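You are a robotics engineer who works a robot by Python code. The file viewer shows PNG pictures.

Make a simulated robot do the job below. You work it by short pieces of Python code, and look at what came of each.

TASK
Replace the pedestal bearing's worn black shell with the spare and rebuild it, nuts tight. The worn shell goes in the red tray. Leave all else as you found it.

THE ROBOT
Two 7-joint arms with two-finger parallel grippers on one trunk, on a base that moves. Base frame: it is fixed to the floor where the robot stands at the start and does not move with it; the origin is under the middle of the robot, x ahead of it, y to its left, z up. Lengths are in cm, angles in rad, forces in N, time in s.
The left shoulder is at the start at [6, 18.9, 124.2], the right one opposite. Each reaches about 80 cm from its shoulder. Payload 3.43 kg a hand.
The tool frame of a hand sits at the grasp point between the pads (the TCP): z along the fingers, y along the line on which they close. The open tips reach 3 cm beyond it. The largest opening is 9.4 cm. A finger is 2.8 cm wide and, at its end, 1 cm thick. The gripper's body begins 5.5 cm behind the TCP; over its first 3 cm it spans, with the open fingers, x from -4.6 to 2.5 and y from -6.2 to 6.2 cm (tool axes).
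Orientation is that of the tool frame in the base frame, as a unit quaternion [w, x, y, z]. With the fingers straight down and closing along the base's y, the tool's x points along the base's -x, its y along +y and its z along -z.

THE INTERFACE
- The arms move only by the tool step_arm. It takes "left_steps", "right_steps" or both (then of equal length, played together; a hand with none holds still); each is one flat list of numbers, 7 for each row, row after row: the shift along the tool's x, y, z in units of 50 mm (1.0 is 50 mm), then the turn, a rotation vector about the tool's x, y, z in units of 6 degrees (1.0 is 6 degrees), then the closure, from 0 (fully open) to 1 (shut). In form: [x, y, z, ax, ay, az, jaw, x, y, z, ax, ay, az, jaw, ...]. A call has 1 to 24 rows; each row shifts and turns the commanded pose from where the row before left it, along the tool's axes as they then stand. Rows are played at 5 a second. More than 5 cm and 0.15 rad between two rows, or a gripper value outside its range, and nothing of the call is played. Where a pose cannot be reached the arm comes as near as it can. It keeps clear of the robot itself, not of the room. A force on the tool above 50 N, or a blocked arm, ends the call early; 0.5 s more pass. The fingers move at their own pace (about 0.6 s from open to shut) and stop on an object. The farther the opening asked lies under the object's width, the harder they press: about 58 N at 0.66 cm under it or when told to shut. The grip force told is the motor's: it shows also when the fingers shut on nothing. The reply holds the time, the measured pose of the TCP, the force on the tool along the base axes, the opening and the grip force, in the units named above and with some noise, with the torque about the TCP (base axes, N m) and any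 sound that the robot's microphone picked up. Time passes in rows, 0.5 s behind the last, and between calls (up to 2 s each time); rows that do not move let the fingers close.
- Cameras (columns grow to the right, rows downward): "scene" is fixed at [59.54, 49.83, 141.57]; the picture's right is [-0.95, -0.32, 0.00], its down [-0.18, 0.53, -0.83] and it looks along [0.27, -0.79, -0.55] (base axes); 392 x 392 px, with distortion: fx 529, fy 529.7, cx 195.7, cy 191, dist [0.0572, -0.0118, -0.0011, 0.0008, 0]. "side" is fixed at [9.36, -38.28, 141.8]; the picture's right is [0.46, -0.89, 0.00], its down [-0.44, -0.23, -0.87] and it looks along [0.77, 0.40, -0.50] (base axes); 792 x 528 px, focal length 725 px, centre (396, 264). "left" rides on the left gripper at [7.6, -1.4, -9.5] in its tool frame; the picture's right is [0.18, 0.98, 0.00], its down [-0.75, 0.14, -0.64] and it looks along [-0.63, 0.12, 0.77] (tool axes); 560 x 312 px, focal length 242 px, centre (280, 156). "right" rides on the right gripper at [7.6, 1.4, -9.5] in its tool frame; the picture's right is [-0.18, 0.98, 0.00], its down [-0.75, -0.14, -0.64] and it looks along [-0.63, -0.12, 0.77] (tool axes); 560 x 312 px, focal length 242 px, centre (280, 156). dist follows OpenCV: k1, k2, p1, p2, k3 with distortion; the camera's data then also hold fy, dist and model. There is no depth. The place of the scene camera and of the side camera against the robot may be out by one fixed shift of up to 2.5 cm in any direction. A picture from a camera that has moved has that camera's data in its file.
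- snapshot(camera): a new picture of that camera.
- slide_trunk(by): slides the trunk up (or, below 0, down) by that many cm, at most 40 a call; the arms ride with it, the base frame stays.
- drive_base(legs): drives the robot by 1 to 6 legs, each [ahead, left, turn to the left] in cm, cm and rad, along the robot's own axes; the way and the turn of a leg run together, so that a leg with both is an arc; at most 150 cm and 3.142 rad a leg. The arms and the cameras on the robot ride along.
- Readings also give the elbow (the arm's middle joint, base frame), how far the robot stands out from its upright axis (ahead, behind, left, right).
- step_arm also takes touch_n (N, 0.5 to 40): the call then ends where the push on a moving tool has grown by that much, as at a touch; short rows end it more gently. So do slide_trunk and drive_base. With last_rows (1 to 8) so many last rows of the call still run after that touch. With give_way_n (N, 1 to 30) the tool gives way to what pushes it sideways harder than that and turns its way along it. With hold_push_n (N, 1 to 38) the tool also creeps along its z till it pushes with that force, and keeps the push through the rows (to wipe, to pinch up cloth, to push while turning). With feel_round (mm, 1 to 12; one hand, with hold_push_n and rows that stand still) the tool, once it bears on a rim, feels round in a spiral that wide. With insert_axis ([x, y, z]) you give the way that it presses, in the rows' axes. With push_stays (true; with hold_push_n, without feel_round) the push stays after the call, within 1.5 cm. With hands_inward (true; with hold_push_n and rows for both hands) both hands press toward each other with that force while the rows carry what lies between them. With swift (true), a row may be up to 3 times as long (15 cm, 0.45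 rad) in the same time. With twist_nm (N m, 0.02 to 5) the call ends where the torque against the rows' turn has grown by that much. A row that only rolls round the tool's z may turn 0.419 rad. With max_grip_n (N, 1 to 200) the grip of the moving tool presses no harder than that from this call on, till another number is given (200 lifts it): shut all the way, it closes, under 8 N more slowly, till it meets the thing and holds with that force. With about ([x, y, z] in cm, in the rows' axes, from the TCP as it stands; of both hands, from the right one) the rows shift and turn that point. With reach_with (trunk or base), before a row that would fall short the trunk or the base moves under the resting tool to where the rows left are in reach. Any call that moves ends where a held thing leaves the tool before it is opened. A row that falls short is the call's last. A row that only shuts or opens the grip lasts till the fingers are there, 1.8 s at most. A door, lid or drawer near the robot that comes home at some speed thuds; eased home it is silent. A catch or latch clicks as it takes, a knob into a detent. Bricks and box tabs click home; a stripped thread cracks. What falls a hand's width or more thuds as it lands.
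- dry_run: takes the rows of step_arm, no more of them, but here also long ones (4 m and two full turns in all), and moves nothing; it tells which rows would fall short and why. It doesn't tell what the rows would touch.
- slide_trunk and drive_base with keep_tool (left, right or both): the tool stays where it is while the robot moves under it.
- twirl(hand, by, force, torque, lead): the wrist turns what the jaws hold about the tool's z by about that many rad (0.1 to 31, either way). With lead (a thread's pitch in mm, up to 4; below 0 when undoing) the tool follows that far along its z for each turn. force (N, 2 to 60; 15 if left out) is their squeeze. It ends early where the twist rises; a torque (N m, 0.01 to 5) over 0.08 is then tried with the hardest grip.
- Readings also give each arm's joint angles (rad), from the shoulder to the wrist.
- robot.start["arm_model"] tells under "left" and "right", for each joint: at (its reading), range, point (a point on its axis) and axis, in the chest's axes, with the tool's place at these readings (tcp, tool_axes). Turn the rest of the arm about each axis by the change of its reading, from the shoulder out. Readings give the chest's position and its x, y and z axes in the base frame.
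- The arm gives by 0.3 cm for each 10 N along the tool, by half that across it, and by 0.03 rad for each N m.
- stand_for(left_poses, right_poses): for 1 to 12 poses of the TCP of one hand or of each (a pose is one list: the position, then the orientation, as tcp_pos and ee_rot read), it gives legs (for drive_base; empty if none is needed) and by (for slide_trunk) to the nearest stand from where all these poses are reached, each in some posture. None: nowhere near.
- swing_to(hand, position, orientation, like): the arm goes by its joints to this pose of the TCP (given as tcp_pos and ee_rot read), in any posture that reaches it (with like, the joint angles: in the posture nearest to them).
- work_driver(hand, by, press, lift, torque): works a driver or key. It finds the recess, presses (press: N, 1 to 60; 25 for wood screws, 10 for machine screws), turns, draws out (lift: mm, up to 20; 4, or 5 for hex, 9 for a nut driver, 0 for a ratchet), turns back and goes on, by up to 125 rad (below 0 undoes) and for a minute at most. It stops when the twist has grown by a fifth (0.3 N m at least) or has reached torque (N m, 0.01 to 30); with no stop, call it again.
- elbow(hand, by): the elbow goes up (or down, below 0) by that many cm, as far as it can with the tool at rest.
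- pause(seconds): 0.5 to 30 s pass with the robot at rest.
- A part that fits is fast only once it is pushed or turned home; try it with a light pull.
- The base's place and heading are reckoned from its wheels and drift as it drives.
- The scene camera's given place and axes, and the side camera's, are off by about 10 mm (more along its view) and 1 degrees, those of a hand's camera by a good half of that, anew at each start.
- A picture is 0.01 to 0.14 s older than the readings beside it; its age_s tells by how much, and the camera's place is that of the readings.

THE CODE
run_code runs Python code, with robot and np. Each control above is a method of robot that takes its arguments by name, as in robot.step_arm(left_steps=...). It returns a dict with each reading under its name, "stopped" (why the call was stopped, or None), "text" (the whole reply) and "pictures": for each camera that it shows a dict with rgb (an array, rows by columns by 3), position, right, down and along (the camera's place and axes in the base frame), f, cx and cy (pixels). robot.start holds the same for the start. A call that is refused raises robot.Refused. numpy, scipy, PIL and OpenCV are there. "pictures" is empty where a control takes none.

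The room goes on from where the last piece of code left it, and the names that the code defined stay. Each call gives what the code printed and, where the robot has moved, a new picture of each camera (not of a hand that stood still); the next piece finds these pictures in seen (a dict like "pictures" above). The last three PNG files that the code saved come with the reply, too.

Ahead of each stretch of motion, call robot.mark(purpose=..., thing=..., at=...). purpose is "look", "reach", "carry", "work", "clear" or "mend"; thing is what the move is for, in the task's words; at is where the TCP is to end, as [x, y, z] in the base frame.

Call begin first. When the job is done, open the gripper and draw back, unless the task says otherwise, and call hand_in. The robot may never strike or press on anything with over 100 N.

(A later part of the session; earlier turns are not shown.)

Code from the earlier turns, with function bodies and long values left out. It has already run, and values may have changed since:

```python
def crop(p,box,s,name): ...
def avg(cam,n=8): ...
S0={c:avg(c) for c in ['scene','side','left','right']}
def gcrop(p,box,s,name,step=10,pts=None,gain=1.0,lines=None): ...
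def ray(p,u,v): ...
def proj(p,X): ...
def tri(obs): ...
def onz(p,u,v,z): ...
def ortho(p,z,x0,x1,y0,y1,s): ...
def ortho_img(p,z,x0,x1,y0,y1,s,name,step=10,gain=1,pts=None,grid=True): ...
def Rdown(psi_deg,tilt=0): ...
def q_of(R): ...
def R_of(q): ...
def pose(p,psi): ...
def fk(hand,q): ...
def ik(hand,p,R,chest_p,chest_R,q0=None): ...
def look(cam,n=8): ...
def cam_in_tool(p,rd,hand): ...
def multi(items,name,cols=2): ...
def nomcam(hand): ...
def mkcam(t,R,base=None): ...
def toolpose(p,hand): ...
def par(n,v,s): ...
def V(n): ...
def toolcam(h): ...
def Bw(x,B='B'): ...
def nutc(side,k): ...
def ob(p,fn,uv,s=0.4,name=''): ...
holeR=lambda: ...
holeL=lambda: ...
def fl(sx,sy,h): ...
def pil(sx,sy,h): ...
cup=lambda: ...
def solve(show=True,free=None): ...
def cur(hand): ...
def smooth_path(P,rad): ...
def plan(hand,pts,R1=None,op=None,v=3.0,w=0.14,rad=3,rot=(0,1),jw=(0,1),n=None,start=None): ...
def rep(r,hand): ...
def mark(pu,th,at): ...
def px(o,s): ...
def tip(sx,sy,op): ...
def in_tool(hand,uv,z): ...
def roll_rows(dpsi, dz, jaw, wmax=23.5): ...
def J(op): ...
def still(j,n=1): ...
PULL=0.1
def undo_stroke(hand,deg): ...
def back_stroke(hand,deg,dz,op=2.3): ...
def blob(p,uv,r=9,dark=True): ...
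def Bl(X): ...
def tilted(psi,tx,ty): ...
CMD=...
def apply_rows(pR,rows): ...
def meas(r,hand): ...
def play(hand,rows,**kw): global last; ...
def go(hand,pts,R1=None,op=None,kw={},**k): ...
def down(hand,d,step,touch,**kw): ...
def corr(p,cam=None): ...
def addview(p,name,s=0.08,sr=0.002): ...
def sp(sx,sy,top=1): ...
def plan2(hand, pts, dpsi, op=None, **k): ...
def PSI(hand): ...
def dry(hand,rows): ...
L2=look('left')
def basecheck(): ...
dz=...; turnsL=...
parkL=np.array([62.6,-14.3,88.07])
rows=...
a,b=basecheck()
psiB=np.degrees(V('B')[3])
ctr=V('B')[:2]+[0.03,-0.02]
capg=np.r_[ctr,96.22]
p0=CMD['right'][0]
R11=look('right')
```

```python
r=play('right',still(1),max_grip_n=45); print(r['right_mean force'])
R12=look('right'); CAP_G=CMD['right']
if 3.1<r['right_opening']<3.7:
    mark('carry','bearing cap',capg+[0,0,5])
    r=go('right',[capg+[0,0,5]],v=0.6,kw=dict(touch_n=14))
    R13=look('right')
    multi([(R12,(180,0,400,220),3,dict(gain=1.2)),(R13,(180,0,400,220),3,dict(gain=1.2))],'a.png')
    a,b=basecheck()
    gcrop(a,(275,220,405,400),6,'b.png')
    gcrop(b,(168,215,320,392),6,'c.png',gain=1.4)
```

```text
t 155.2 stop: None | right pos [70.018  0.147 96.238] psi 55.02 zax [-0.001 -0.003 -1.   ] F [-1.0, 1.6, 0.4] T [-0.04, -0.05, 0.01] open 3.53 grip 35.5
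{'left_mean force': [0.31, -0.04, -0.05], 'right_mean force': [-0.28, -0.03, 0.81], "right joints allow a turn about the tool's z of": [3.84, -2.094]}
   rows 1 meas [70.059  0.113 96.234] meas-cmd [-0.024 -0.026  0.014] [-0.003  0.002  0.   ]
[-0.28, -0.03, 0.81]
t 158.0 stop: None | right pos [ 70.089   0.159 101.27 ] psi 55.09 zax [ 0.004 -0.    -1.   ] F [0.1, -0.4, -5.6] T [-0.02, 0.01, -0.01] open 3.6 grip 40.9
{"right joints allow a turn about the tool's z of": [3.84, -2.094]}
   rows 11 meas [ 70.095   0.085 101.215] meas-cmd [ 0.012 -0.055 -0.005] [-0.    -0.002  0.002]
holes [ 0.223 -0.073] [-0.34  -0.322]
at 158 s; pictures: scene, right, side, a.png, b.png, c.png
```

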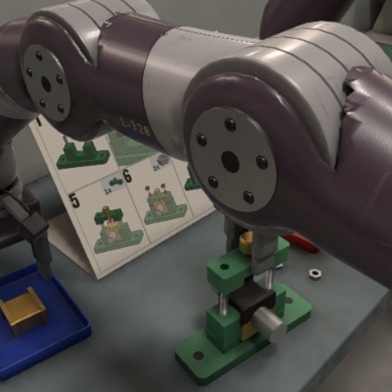

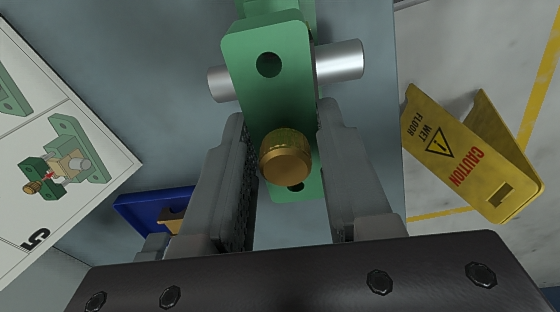

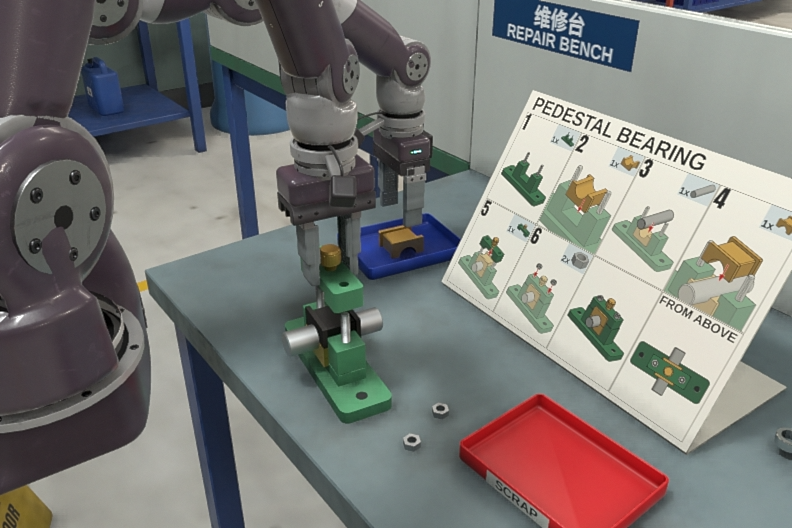

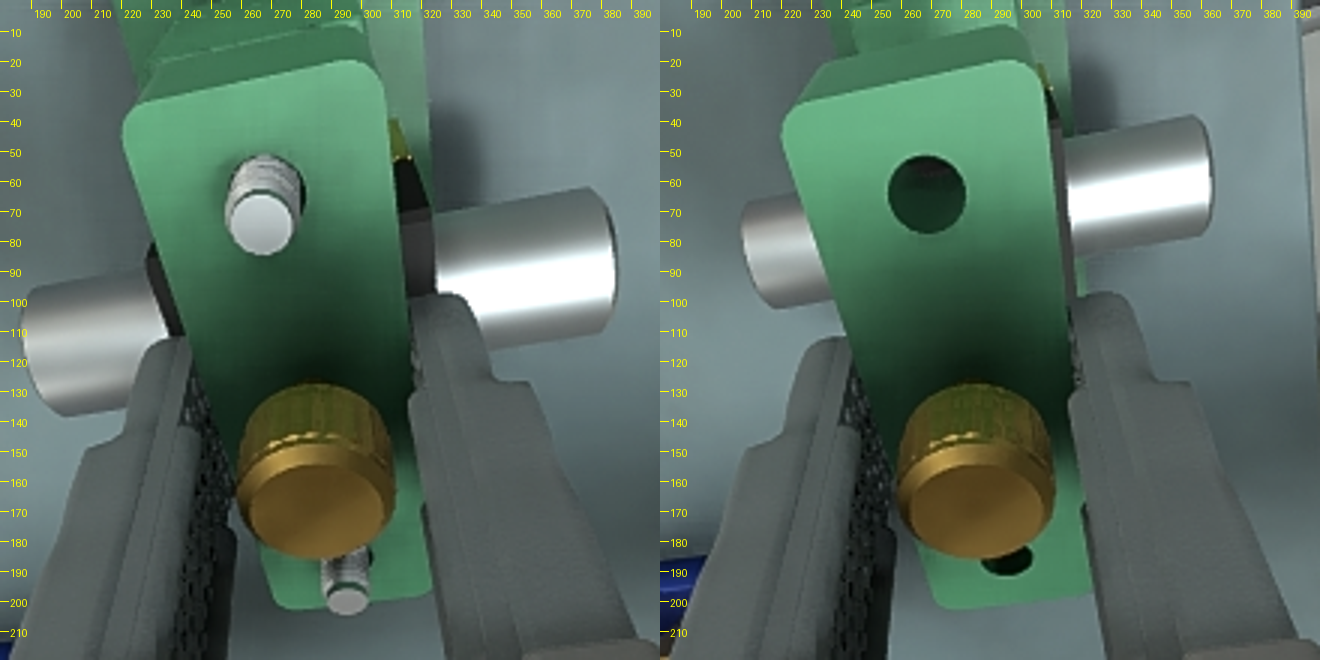

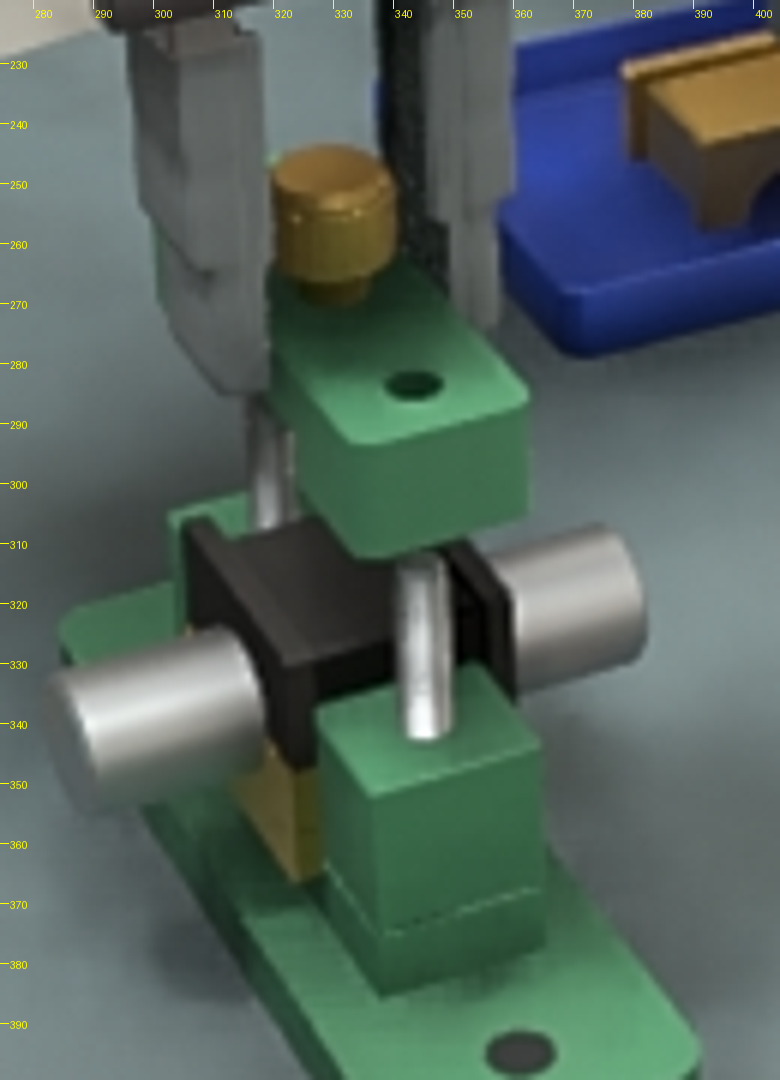

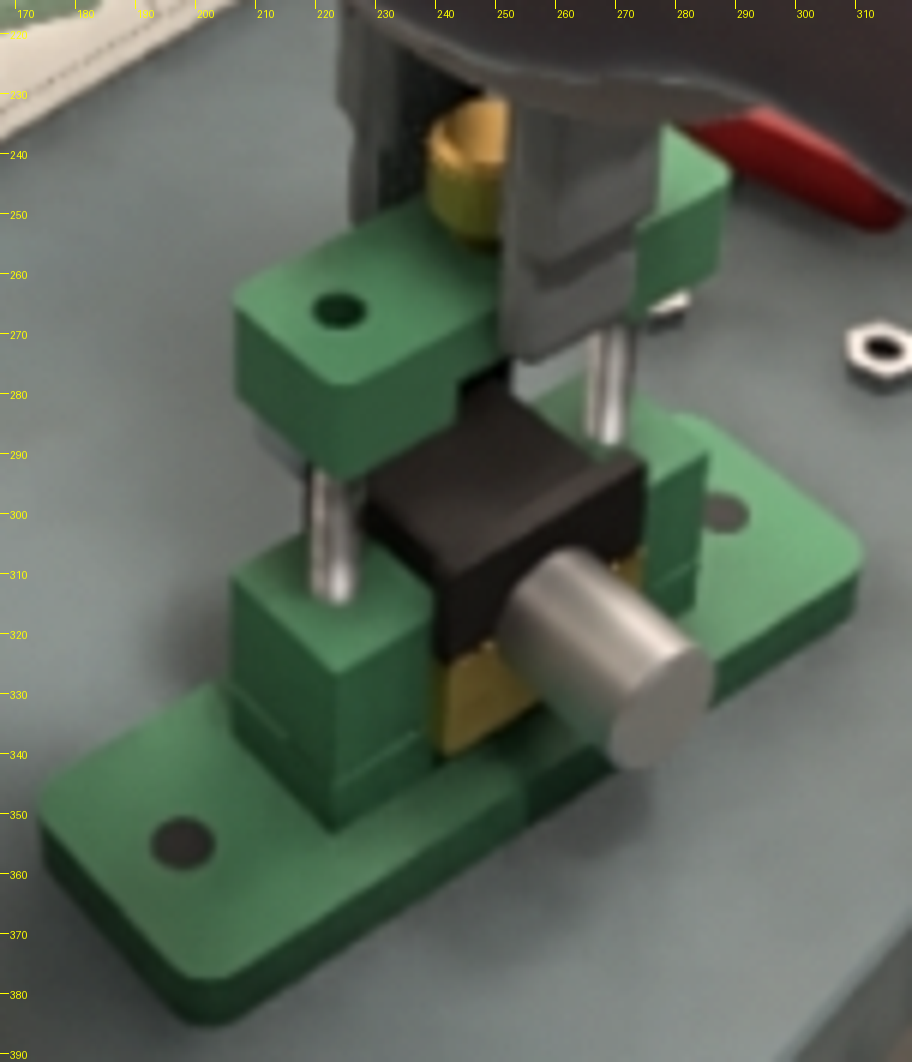

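```python
Sd13,Sc13=a,b
parkC=np.array([79.6,-8.9,89.74])
mark('carry','bearing cap',parkC)
go('right',[[parkC[0],parkC[1],101.5],parkC+[0,0,.6]],rad=5,v=2.2)
r=down('right',1.0,0.15,4.0)
R14=look('right'); PARK_C=CMD['right']
multi([(R13,(180,0,400,220),3,dict(gain=1.2)),(R14,(180,0,400,220),3,dict(gain=1.2))],'a.png')
a,b=basecheck()
gcrop(a,(275,270,480,430),5,'b.png')
gcrop(b,(168,235,320,392),6,'c.png',gain=1.4)
```

```text
t 161.0 stop: None | right pos [79.726 -9.067 90.349] psi 55.08 zax [ 0.002 -0.001 -1.   ] F [-0.3, -0.7, -6.1] T [-0.02, 0.05, 0.01] open 3.6 grip 41.0
{"right joints allow a turn about the tool's z of": [4.014, -1.92]}
   rows 13 meas [79.703 -9.038 90.355] meas-cmd [ 0.103 -0.138  0.015] [-0.    -0.001  0.001]
t 162.5 stop: None | right pos [79.715 -8.9   89.424] psi 55.01 zax [ 0.001 -0.004 -1.   ] F [0.0, -0.4, -3.0] T [-0.14, 0.14, 0.05] open 3.6 grip 41.1
{"right joints allow a turn about the tool's z of": [4.014, -1.92]}
   rows 7 meas [79.693 -8.915 89.442] meas-cmd [ 0.093 -0.015  0.102] [-0.005 -0.002  0.001]
holes [ 0.12  -0.058] [-0.188 -0.291]
at 163 s; pictures: scene, right, side, a.png, b.png, c.png
```

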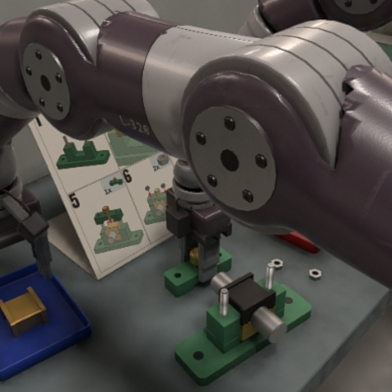

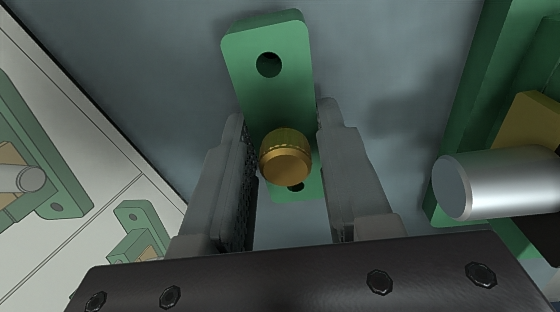

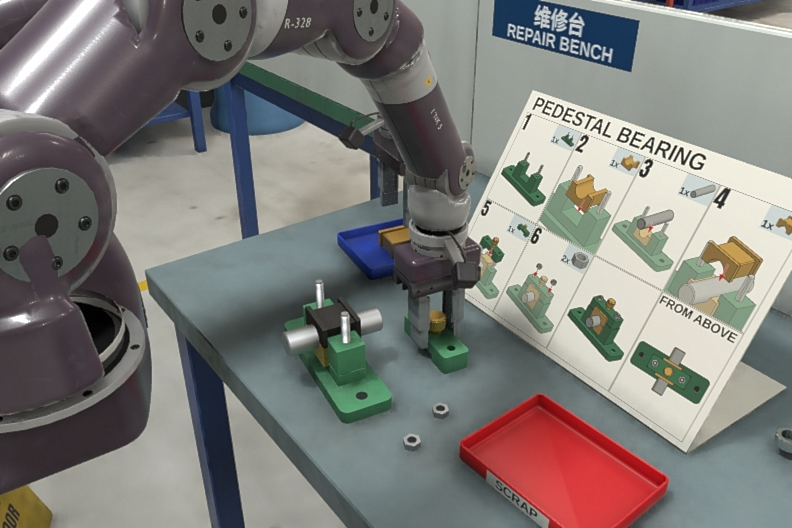

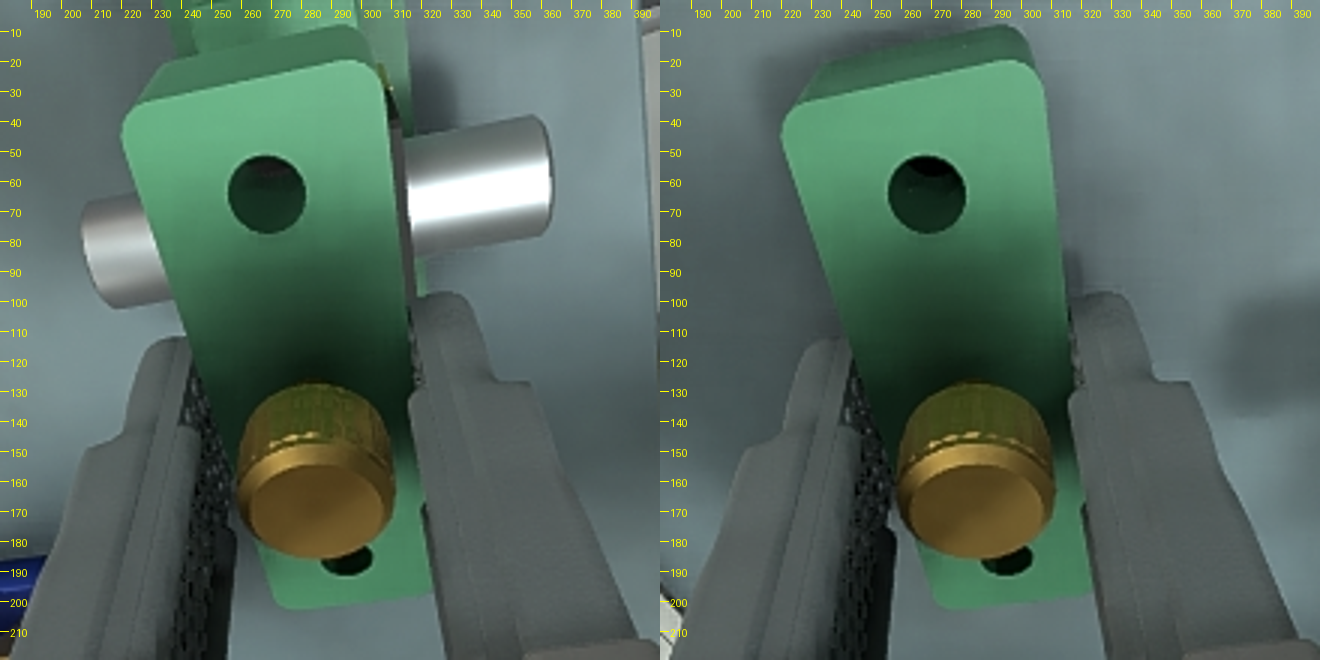

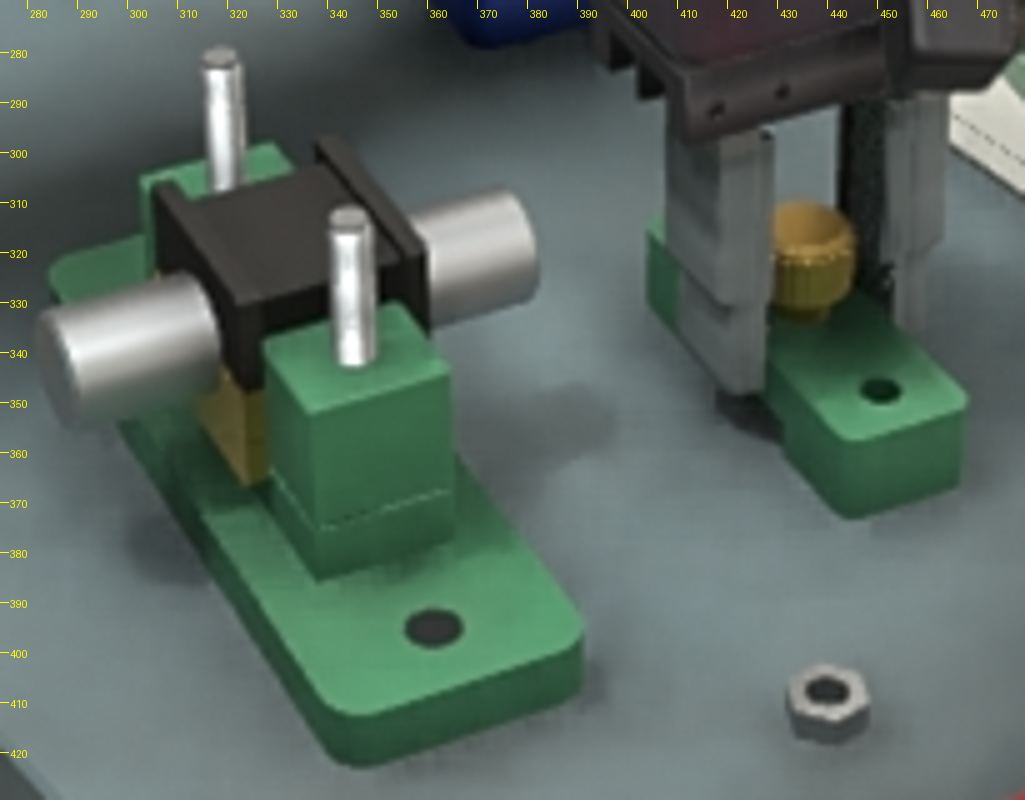

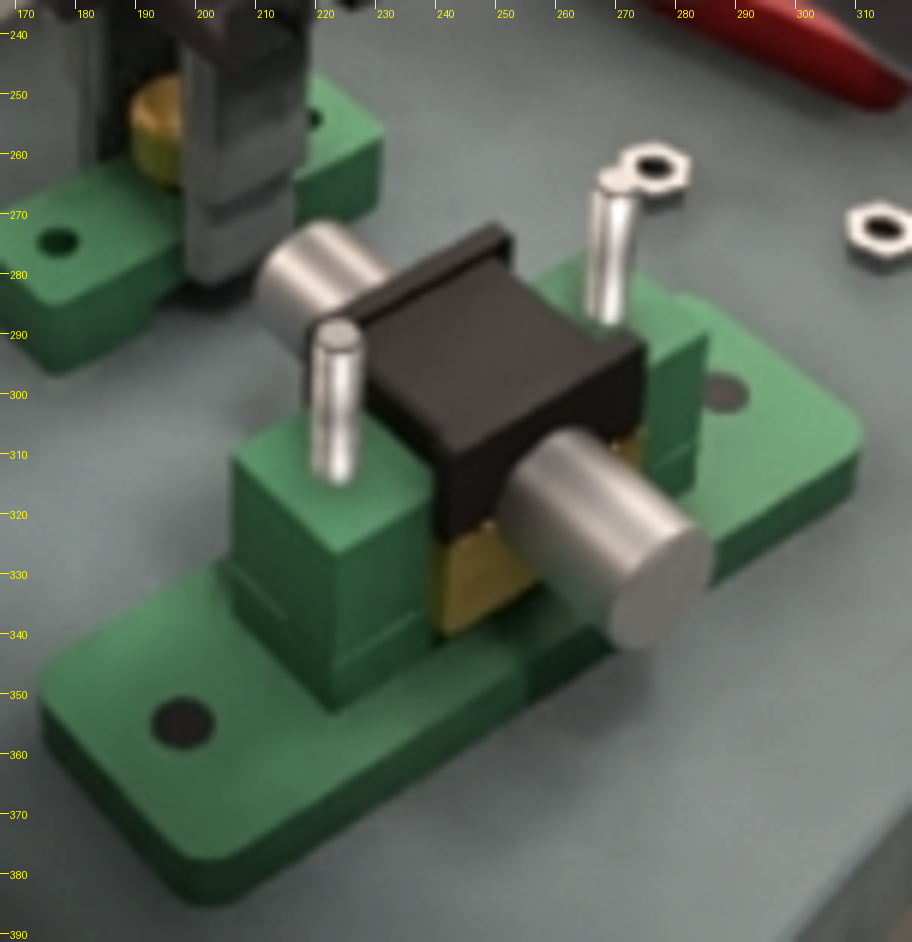

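```python
Sd14,Sc14=a,b
mark('clear','bearing cap',CMD['right'][0])
play('right',[[0,0,.08/5,0,0,0,1]]+still(J(5.0)))
PARK_C=CMD['right']; R15=look('right')
shg=np.r_[ctr,95.15]
mark('reach','worn shell',shg)
p0=CMD['right'][0]
go('right',[[p0[0],p0[1],98.8],np.r_[ctr,98.8],shg],Rdown(psiB),6.2,jw=(.3,.7),rad=[4.5,2.5],v=2.2)
R16=look('right')
multi([(R15,(180,0,400,220),3,dict(gain=1.2)),(R16,(180,0,400,220),3,dict(gain=1.5,pts=proj(corr(R16),[fl(a_,b_,'hf')() for a_ in (-1,1) for b_ in (-1,1)])))],'a.png')
gcrop(look('side'),(275,250,405,400),6,'b.png')
```

```text
t 163.2 stop: None | right pos [79.833 -8.98  89.273] psi 55.02 zax [-0.001 -0.002 -1.   ] F [-0.3, 0.0, 0.2] T [0.04, -0.01, 0.01] open 4.98 grip 0.0
{"right joints allow a turn about the tool's z of": [4.014, -1.92]}
   rows 2 meas [79.821 -8.98  89.311] meas-cmd [ 0.221 -0.08   0.051] [-0.003  0.     0.001]
t 166.5 stop: None | right pos [70.039  0.033 95.113] psi 55.01 zax [ 0.002 -0.003 -1.   ] F [0.3, 0.4, -0.5] T [-0.02, 0.0, -0.02] open 6.17 grip 0.1
{"right joints allow a turn about the tool's z of": [3.84, -2.094]}
   rows 14 meas [70.059  0.046 95.142] meas-cmd [-0.023 -0.094 -0.008] [-0.003 -0.002  0.001]
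at 166 s; pictures: scene, right, side, a.png, b.png
```

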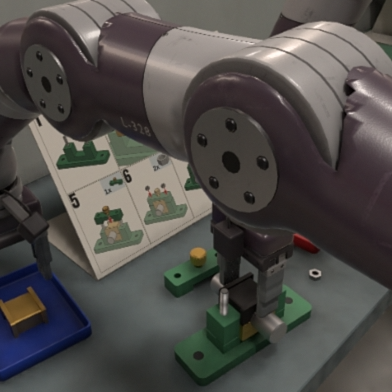

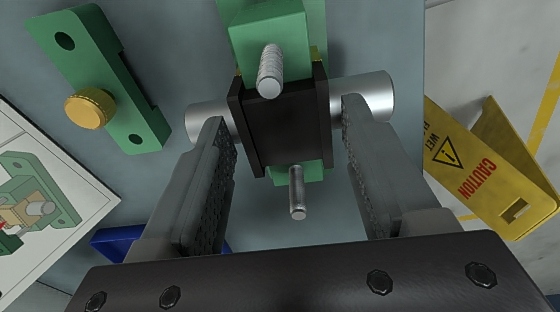

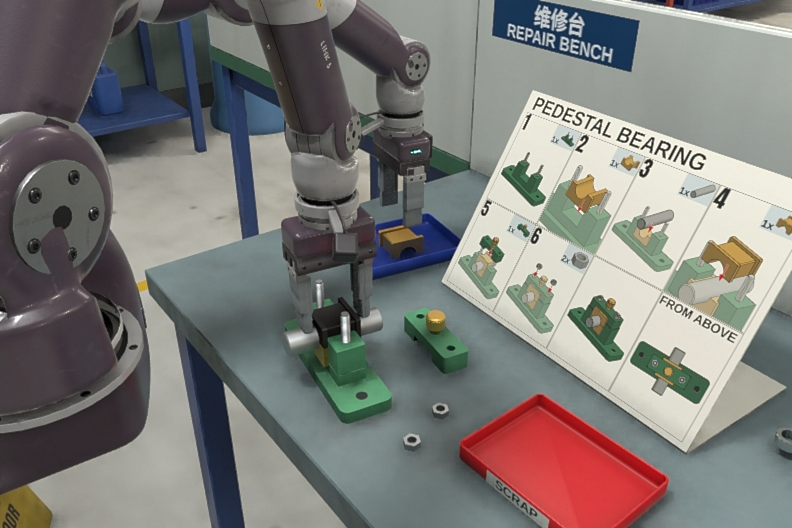

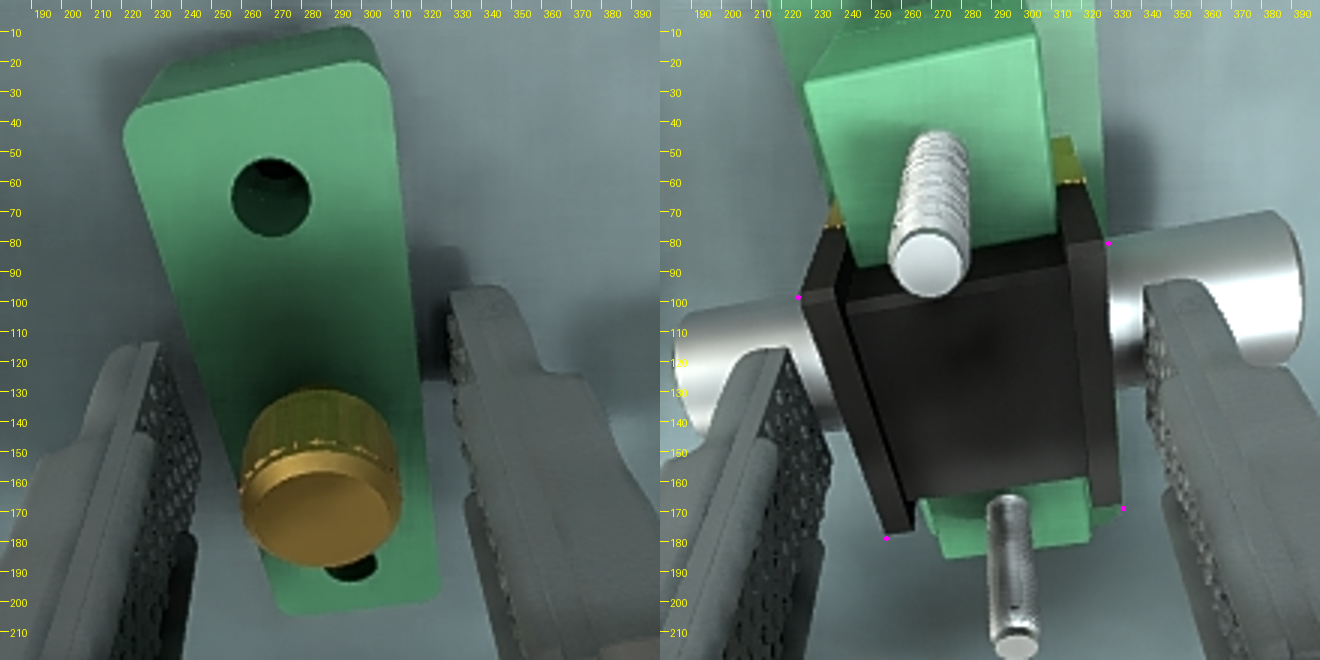

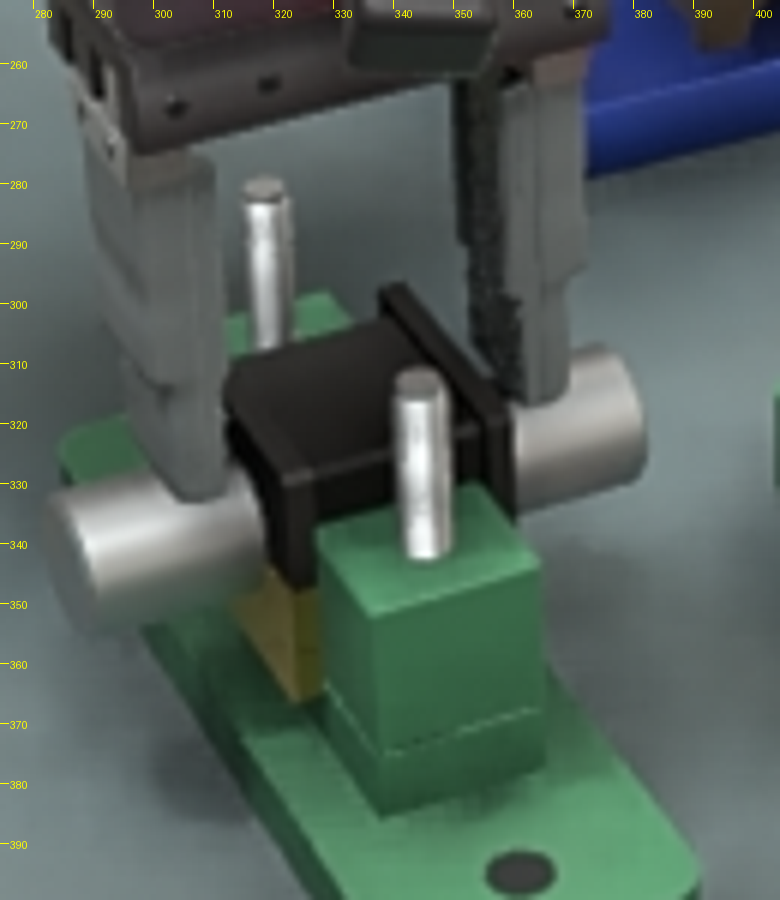

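```python
csd,csc=corr(S0['side']),corr(S0['scene'])
A=tri([(csd,540,395.5),(csc,303,178.5)]);Bq=tri([(csd,460.5,442),(csc,315.5,247.5)]);C=tri([(csd,668,480),(csc,303,178.5)]); 
A=tri([(csd,540,395.5),(csc,253,217)]); print(A,Bq,C)
red=(Bq[0]+C[0])/2; print(red)
r=play('right',still(1),max_grip_n=35); print(r['right_mean force'])
if 4.5<r['right_opening']<5.0:
    tgr=np.r_[red[:2],90.0]
    mark('carry','worn shell',tgr)
    r=go('right',[shg+[0,0,2]],v=0.6,kw=dict(touch_n=9))
    if not r['stopped']:
        go('right',[shg+[0,0,7.8],np.r_[red[:2],102.5],tgr+[0,0,.6]],Rdown(65),rot=(.2,.9),rad=[2,7],v=3)
    a,b=basecheck()
    gcrop(a,(275,270,405,430),7,'b.png')
    gcrop(b,(168,235,320,392),7,'c.png',gain=1.4)
```

```text
(array([ 74.666, -24.488,  86.706]), array([0.08, 0.08])) (array([ 63.393, -19.444,  86.725]), array([0.24, 0.24])) (array([ 68.291, -39.634,  86.81 ]), array([0.1, 0.1]))
[ 65.842 -29.539  86.768]
t 167.5 stop: None | right pos [70.091  0.085 95.229] psi 54.99 zax [-0.    -0.004 -1.   ] F [-0.6, 1.5, 0.2] T [0.03, -0.01, 0.01] open 4.79 grip 35.1
{'left_mean force': [-0.06, 0.13, 0.01], 'right_mean force': [-0.08, 0.89, -0.07], "right joints allow a turn about the tool's z of": [3.84, -2.094]}
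   rows 1 meas [70.085  0.088 95.194] meas-cmd [ 0.003 -0.052  0.044] [-0.005  0.001  0.001]
[-0.08, 0.89, -0.07]
t 169.1 stop: None | right pos [69.975 -0.039 97.09 ] psi 54.90 zax [ 0.004  0.    -1.   ] F [0.8, -1.0, -3.8] T [-0.02, 0.02, 0.0] open 4.79 grip 35.4
{"right joints allow a turn about the tool's z of": [3.84, -2.094]}
   rows 6 meas [69.993  0.056 97.1  ] meas-cmd [-0.09  -0.084 -0.05 ] [ 0.    -0.003 -0.   ]
t 173.8 stop: None | right pos [ 65.901 -29.609  90.651] psi 64.95 zax [ 0.001  0.003 -1.   ] F [0.1, 0.1, -3.7] T [0.02, -0.02, -0.03] open 4.79 grip 35.4
{"right joints allow a turn about the tool's z of": [4.712, -1.222]}
   rows 18 meas [ 65.89  -29.569  90.626] meas-cmd [ 0.048 -0.03   0.026] [ 0.002  0.    -0.002]
holes [ 0.236 -0.088] [-0.244 -0.229]
at 174 s; pictures: scene, right, side, b.png, c.png
```

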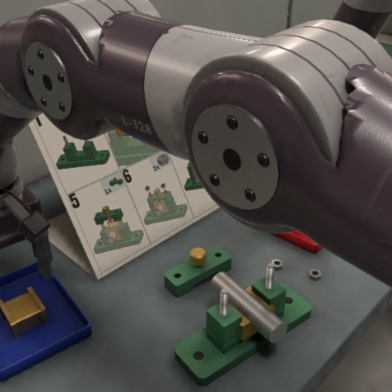

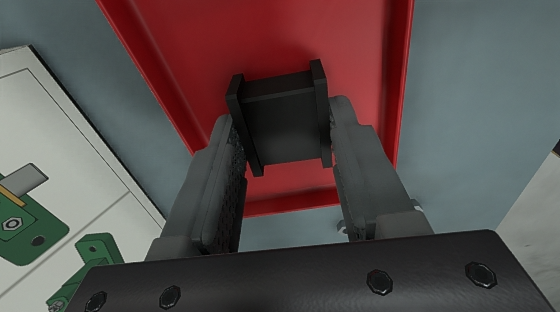

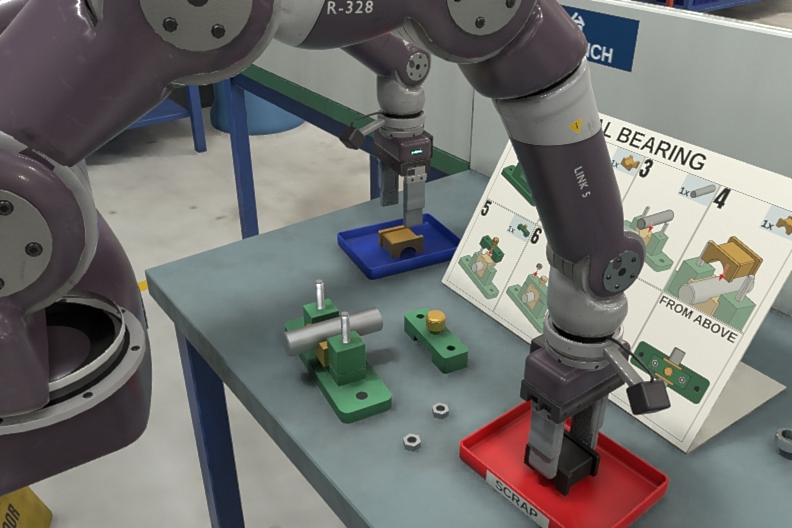

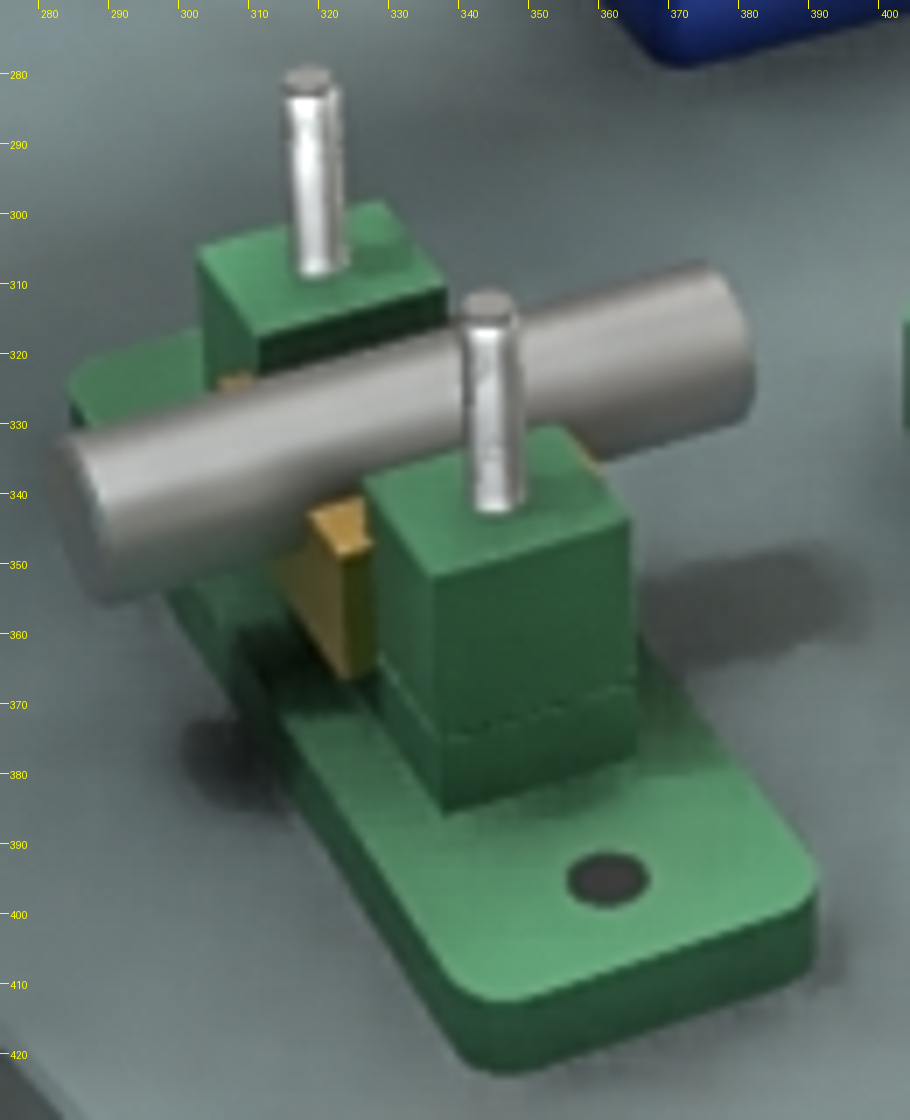

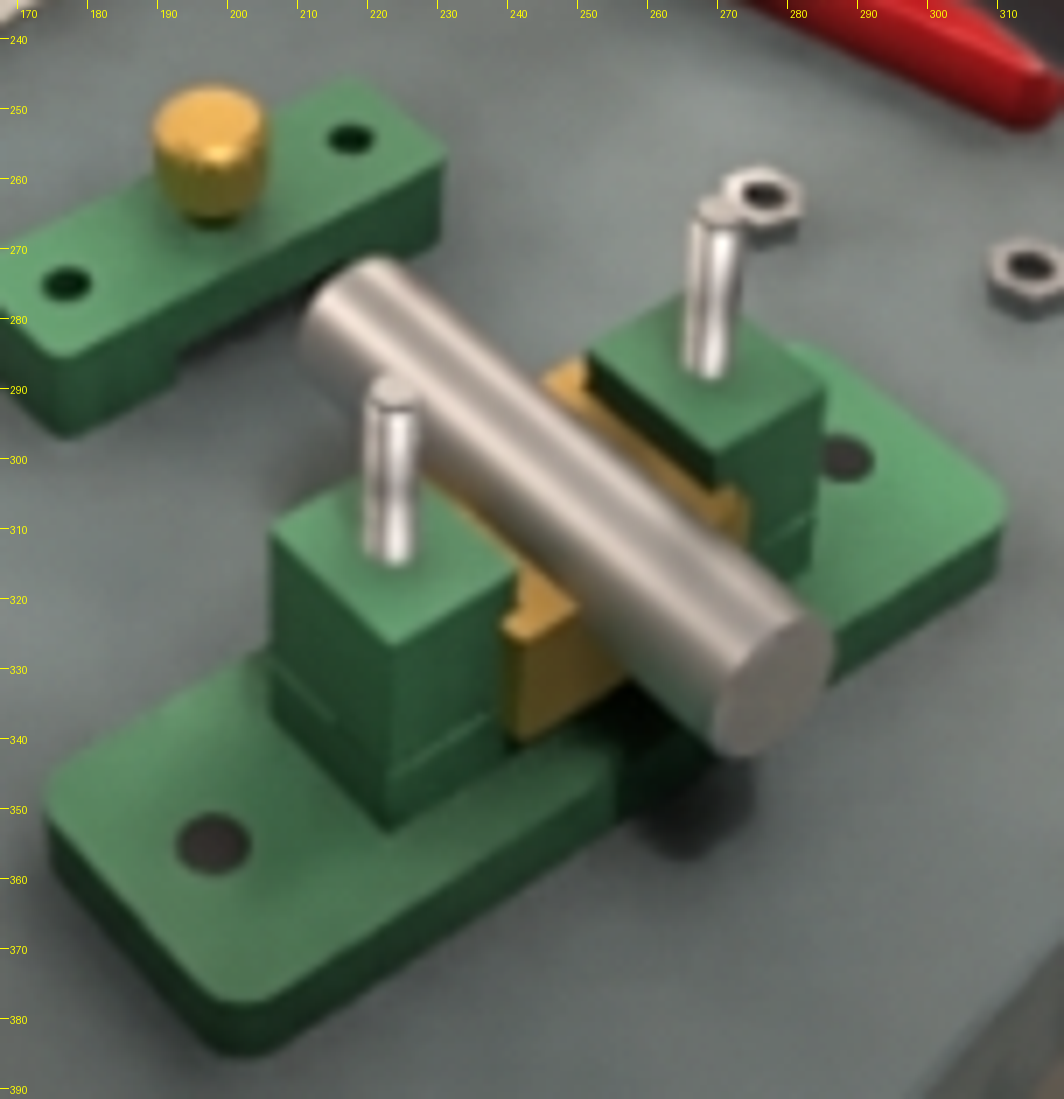

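```python
SdE,ScE=a,b
r=down('right',1.3,0.2,3.0)
p0=CMD['right'][0]
mark('clear','worn shell',p0+[1,1.5,6])
play('right',still(J(5.8)))
go('right',[p0+[0,0,4],p0+[1,1.5,6]],Rdown(63),v=2.2,rad=2)
L3=look('left')
gcrop(L3,(220,20,330,140),9,'a.png',gain=1.6,pts=proj(corr(L3),[sp(a_,b_)() for a_ in (-1,1) for b_ in (-1,1)]))
gcrop(R16,(210,0,345,130),8,'b.png',gain=1.8)
gcrop(R16,(210,110,345,230),8,'c.png',gain=1.8)
print(toolpose(L2,'left')[0],toolpose(L3,'left')[0],CMD['left'][0])
```

```text
t 175.3 stop: stopped in row 5 (right hand): the force on the tool changed by as much as was asked; the commanded pose now lies on the row's line, as far along as the tool got | right pos [ 65.926 -29.585  90.172] psi 64.98 zax [-0.002  0.003 -1.   ] F [-0.5, 0.2, -1.8] T [-0.05, 0.03, -0.03] open 4.79 grip 36.0
{"right joints allow a turn about the tool's z of": [4.712, -1.222], 'stopped in row 5 (right hand)': "the force on the tool changed by as much as was asked; the commanded pose now lies on the row's line, as far along as the tool got"}
   rows 7 meas [ 65.933 -29.643  90.161] meas-cmd [0. 0. 0.] [0. 0. 0.]
t 175.8 stop: None | right pos [ 65.901 -29.585  90.18 ] psi 64.98 zax [-0.002  0.003 -1.   ] F [0.7, 0.7, 0.2] T [-0.04, 0.0, 0.0] open 5.77 grip 0.0
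{'left_mean force': [0.07, -0.04, -0.06], 'right_mean force': [-0.12, 0.22, -0.64], "right joints allow a turn about the tool's z of": [4.712, -1.222]}
   rows 1 meas [ 65.906 -29.647  90.17 ] meas-cmd [-0.027 -0.005  0.009] [ 0.  0. -0.]
t 177.5 stop: None | right pos [ 66.969 -28.146  96.17 ] psi 63.21 zax [ 0.003 -0.002 -1.   ] F [-0.1, -0.4, -0.1] T [0.0, -0.01, -0.03] open 5.77 grip 0.0
{"right joints allow a turn about the tool's z of": [4.712, -1.222]}
   rows 6 meas [ 66.974 -28.128  96.13 ] meas-cmd [ 0.041  0.015 -0.031] [-0.002 -0.001  0.005]
[100.153   6.915  94.708] [100.127   6.778  94.656] [100.25    6.838  94.5  ]
at 177 s; pictures: scene, right, side, a.png, b.png, c.png
```

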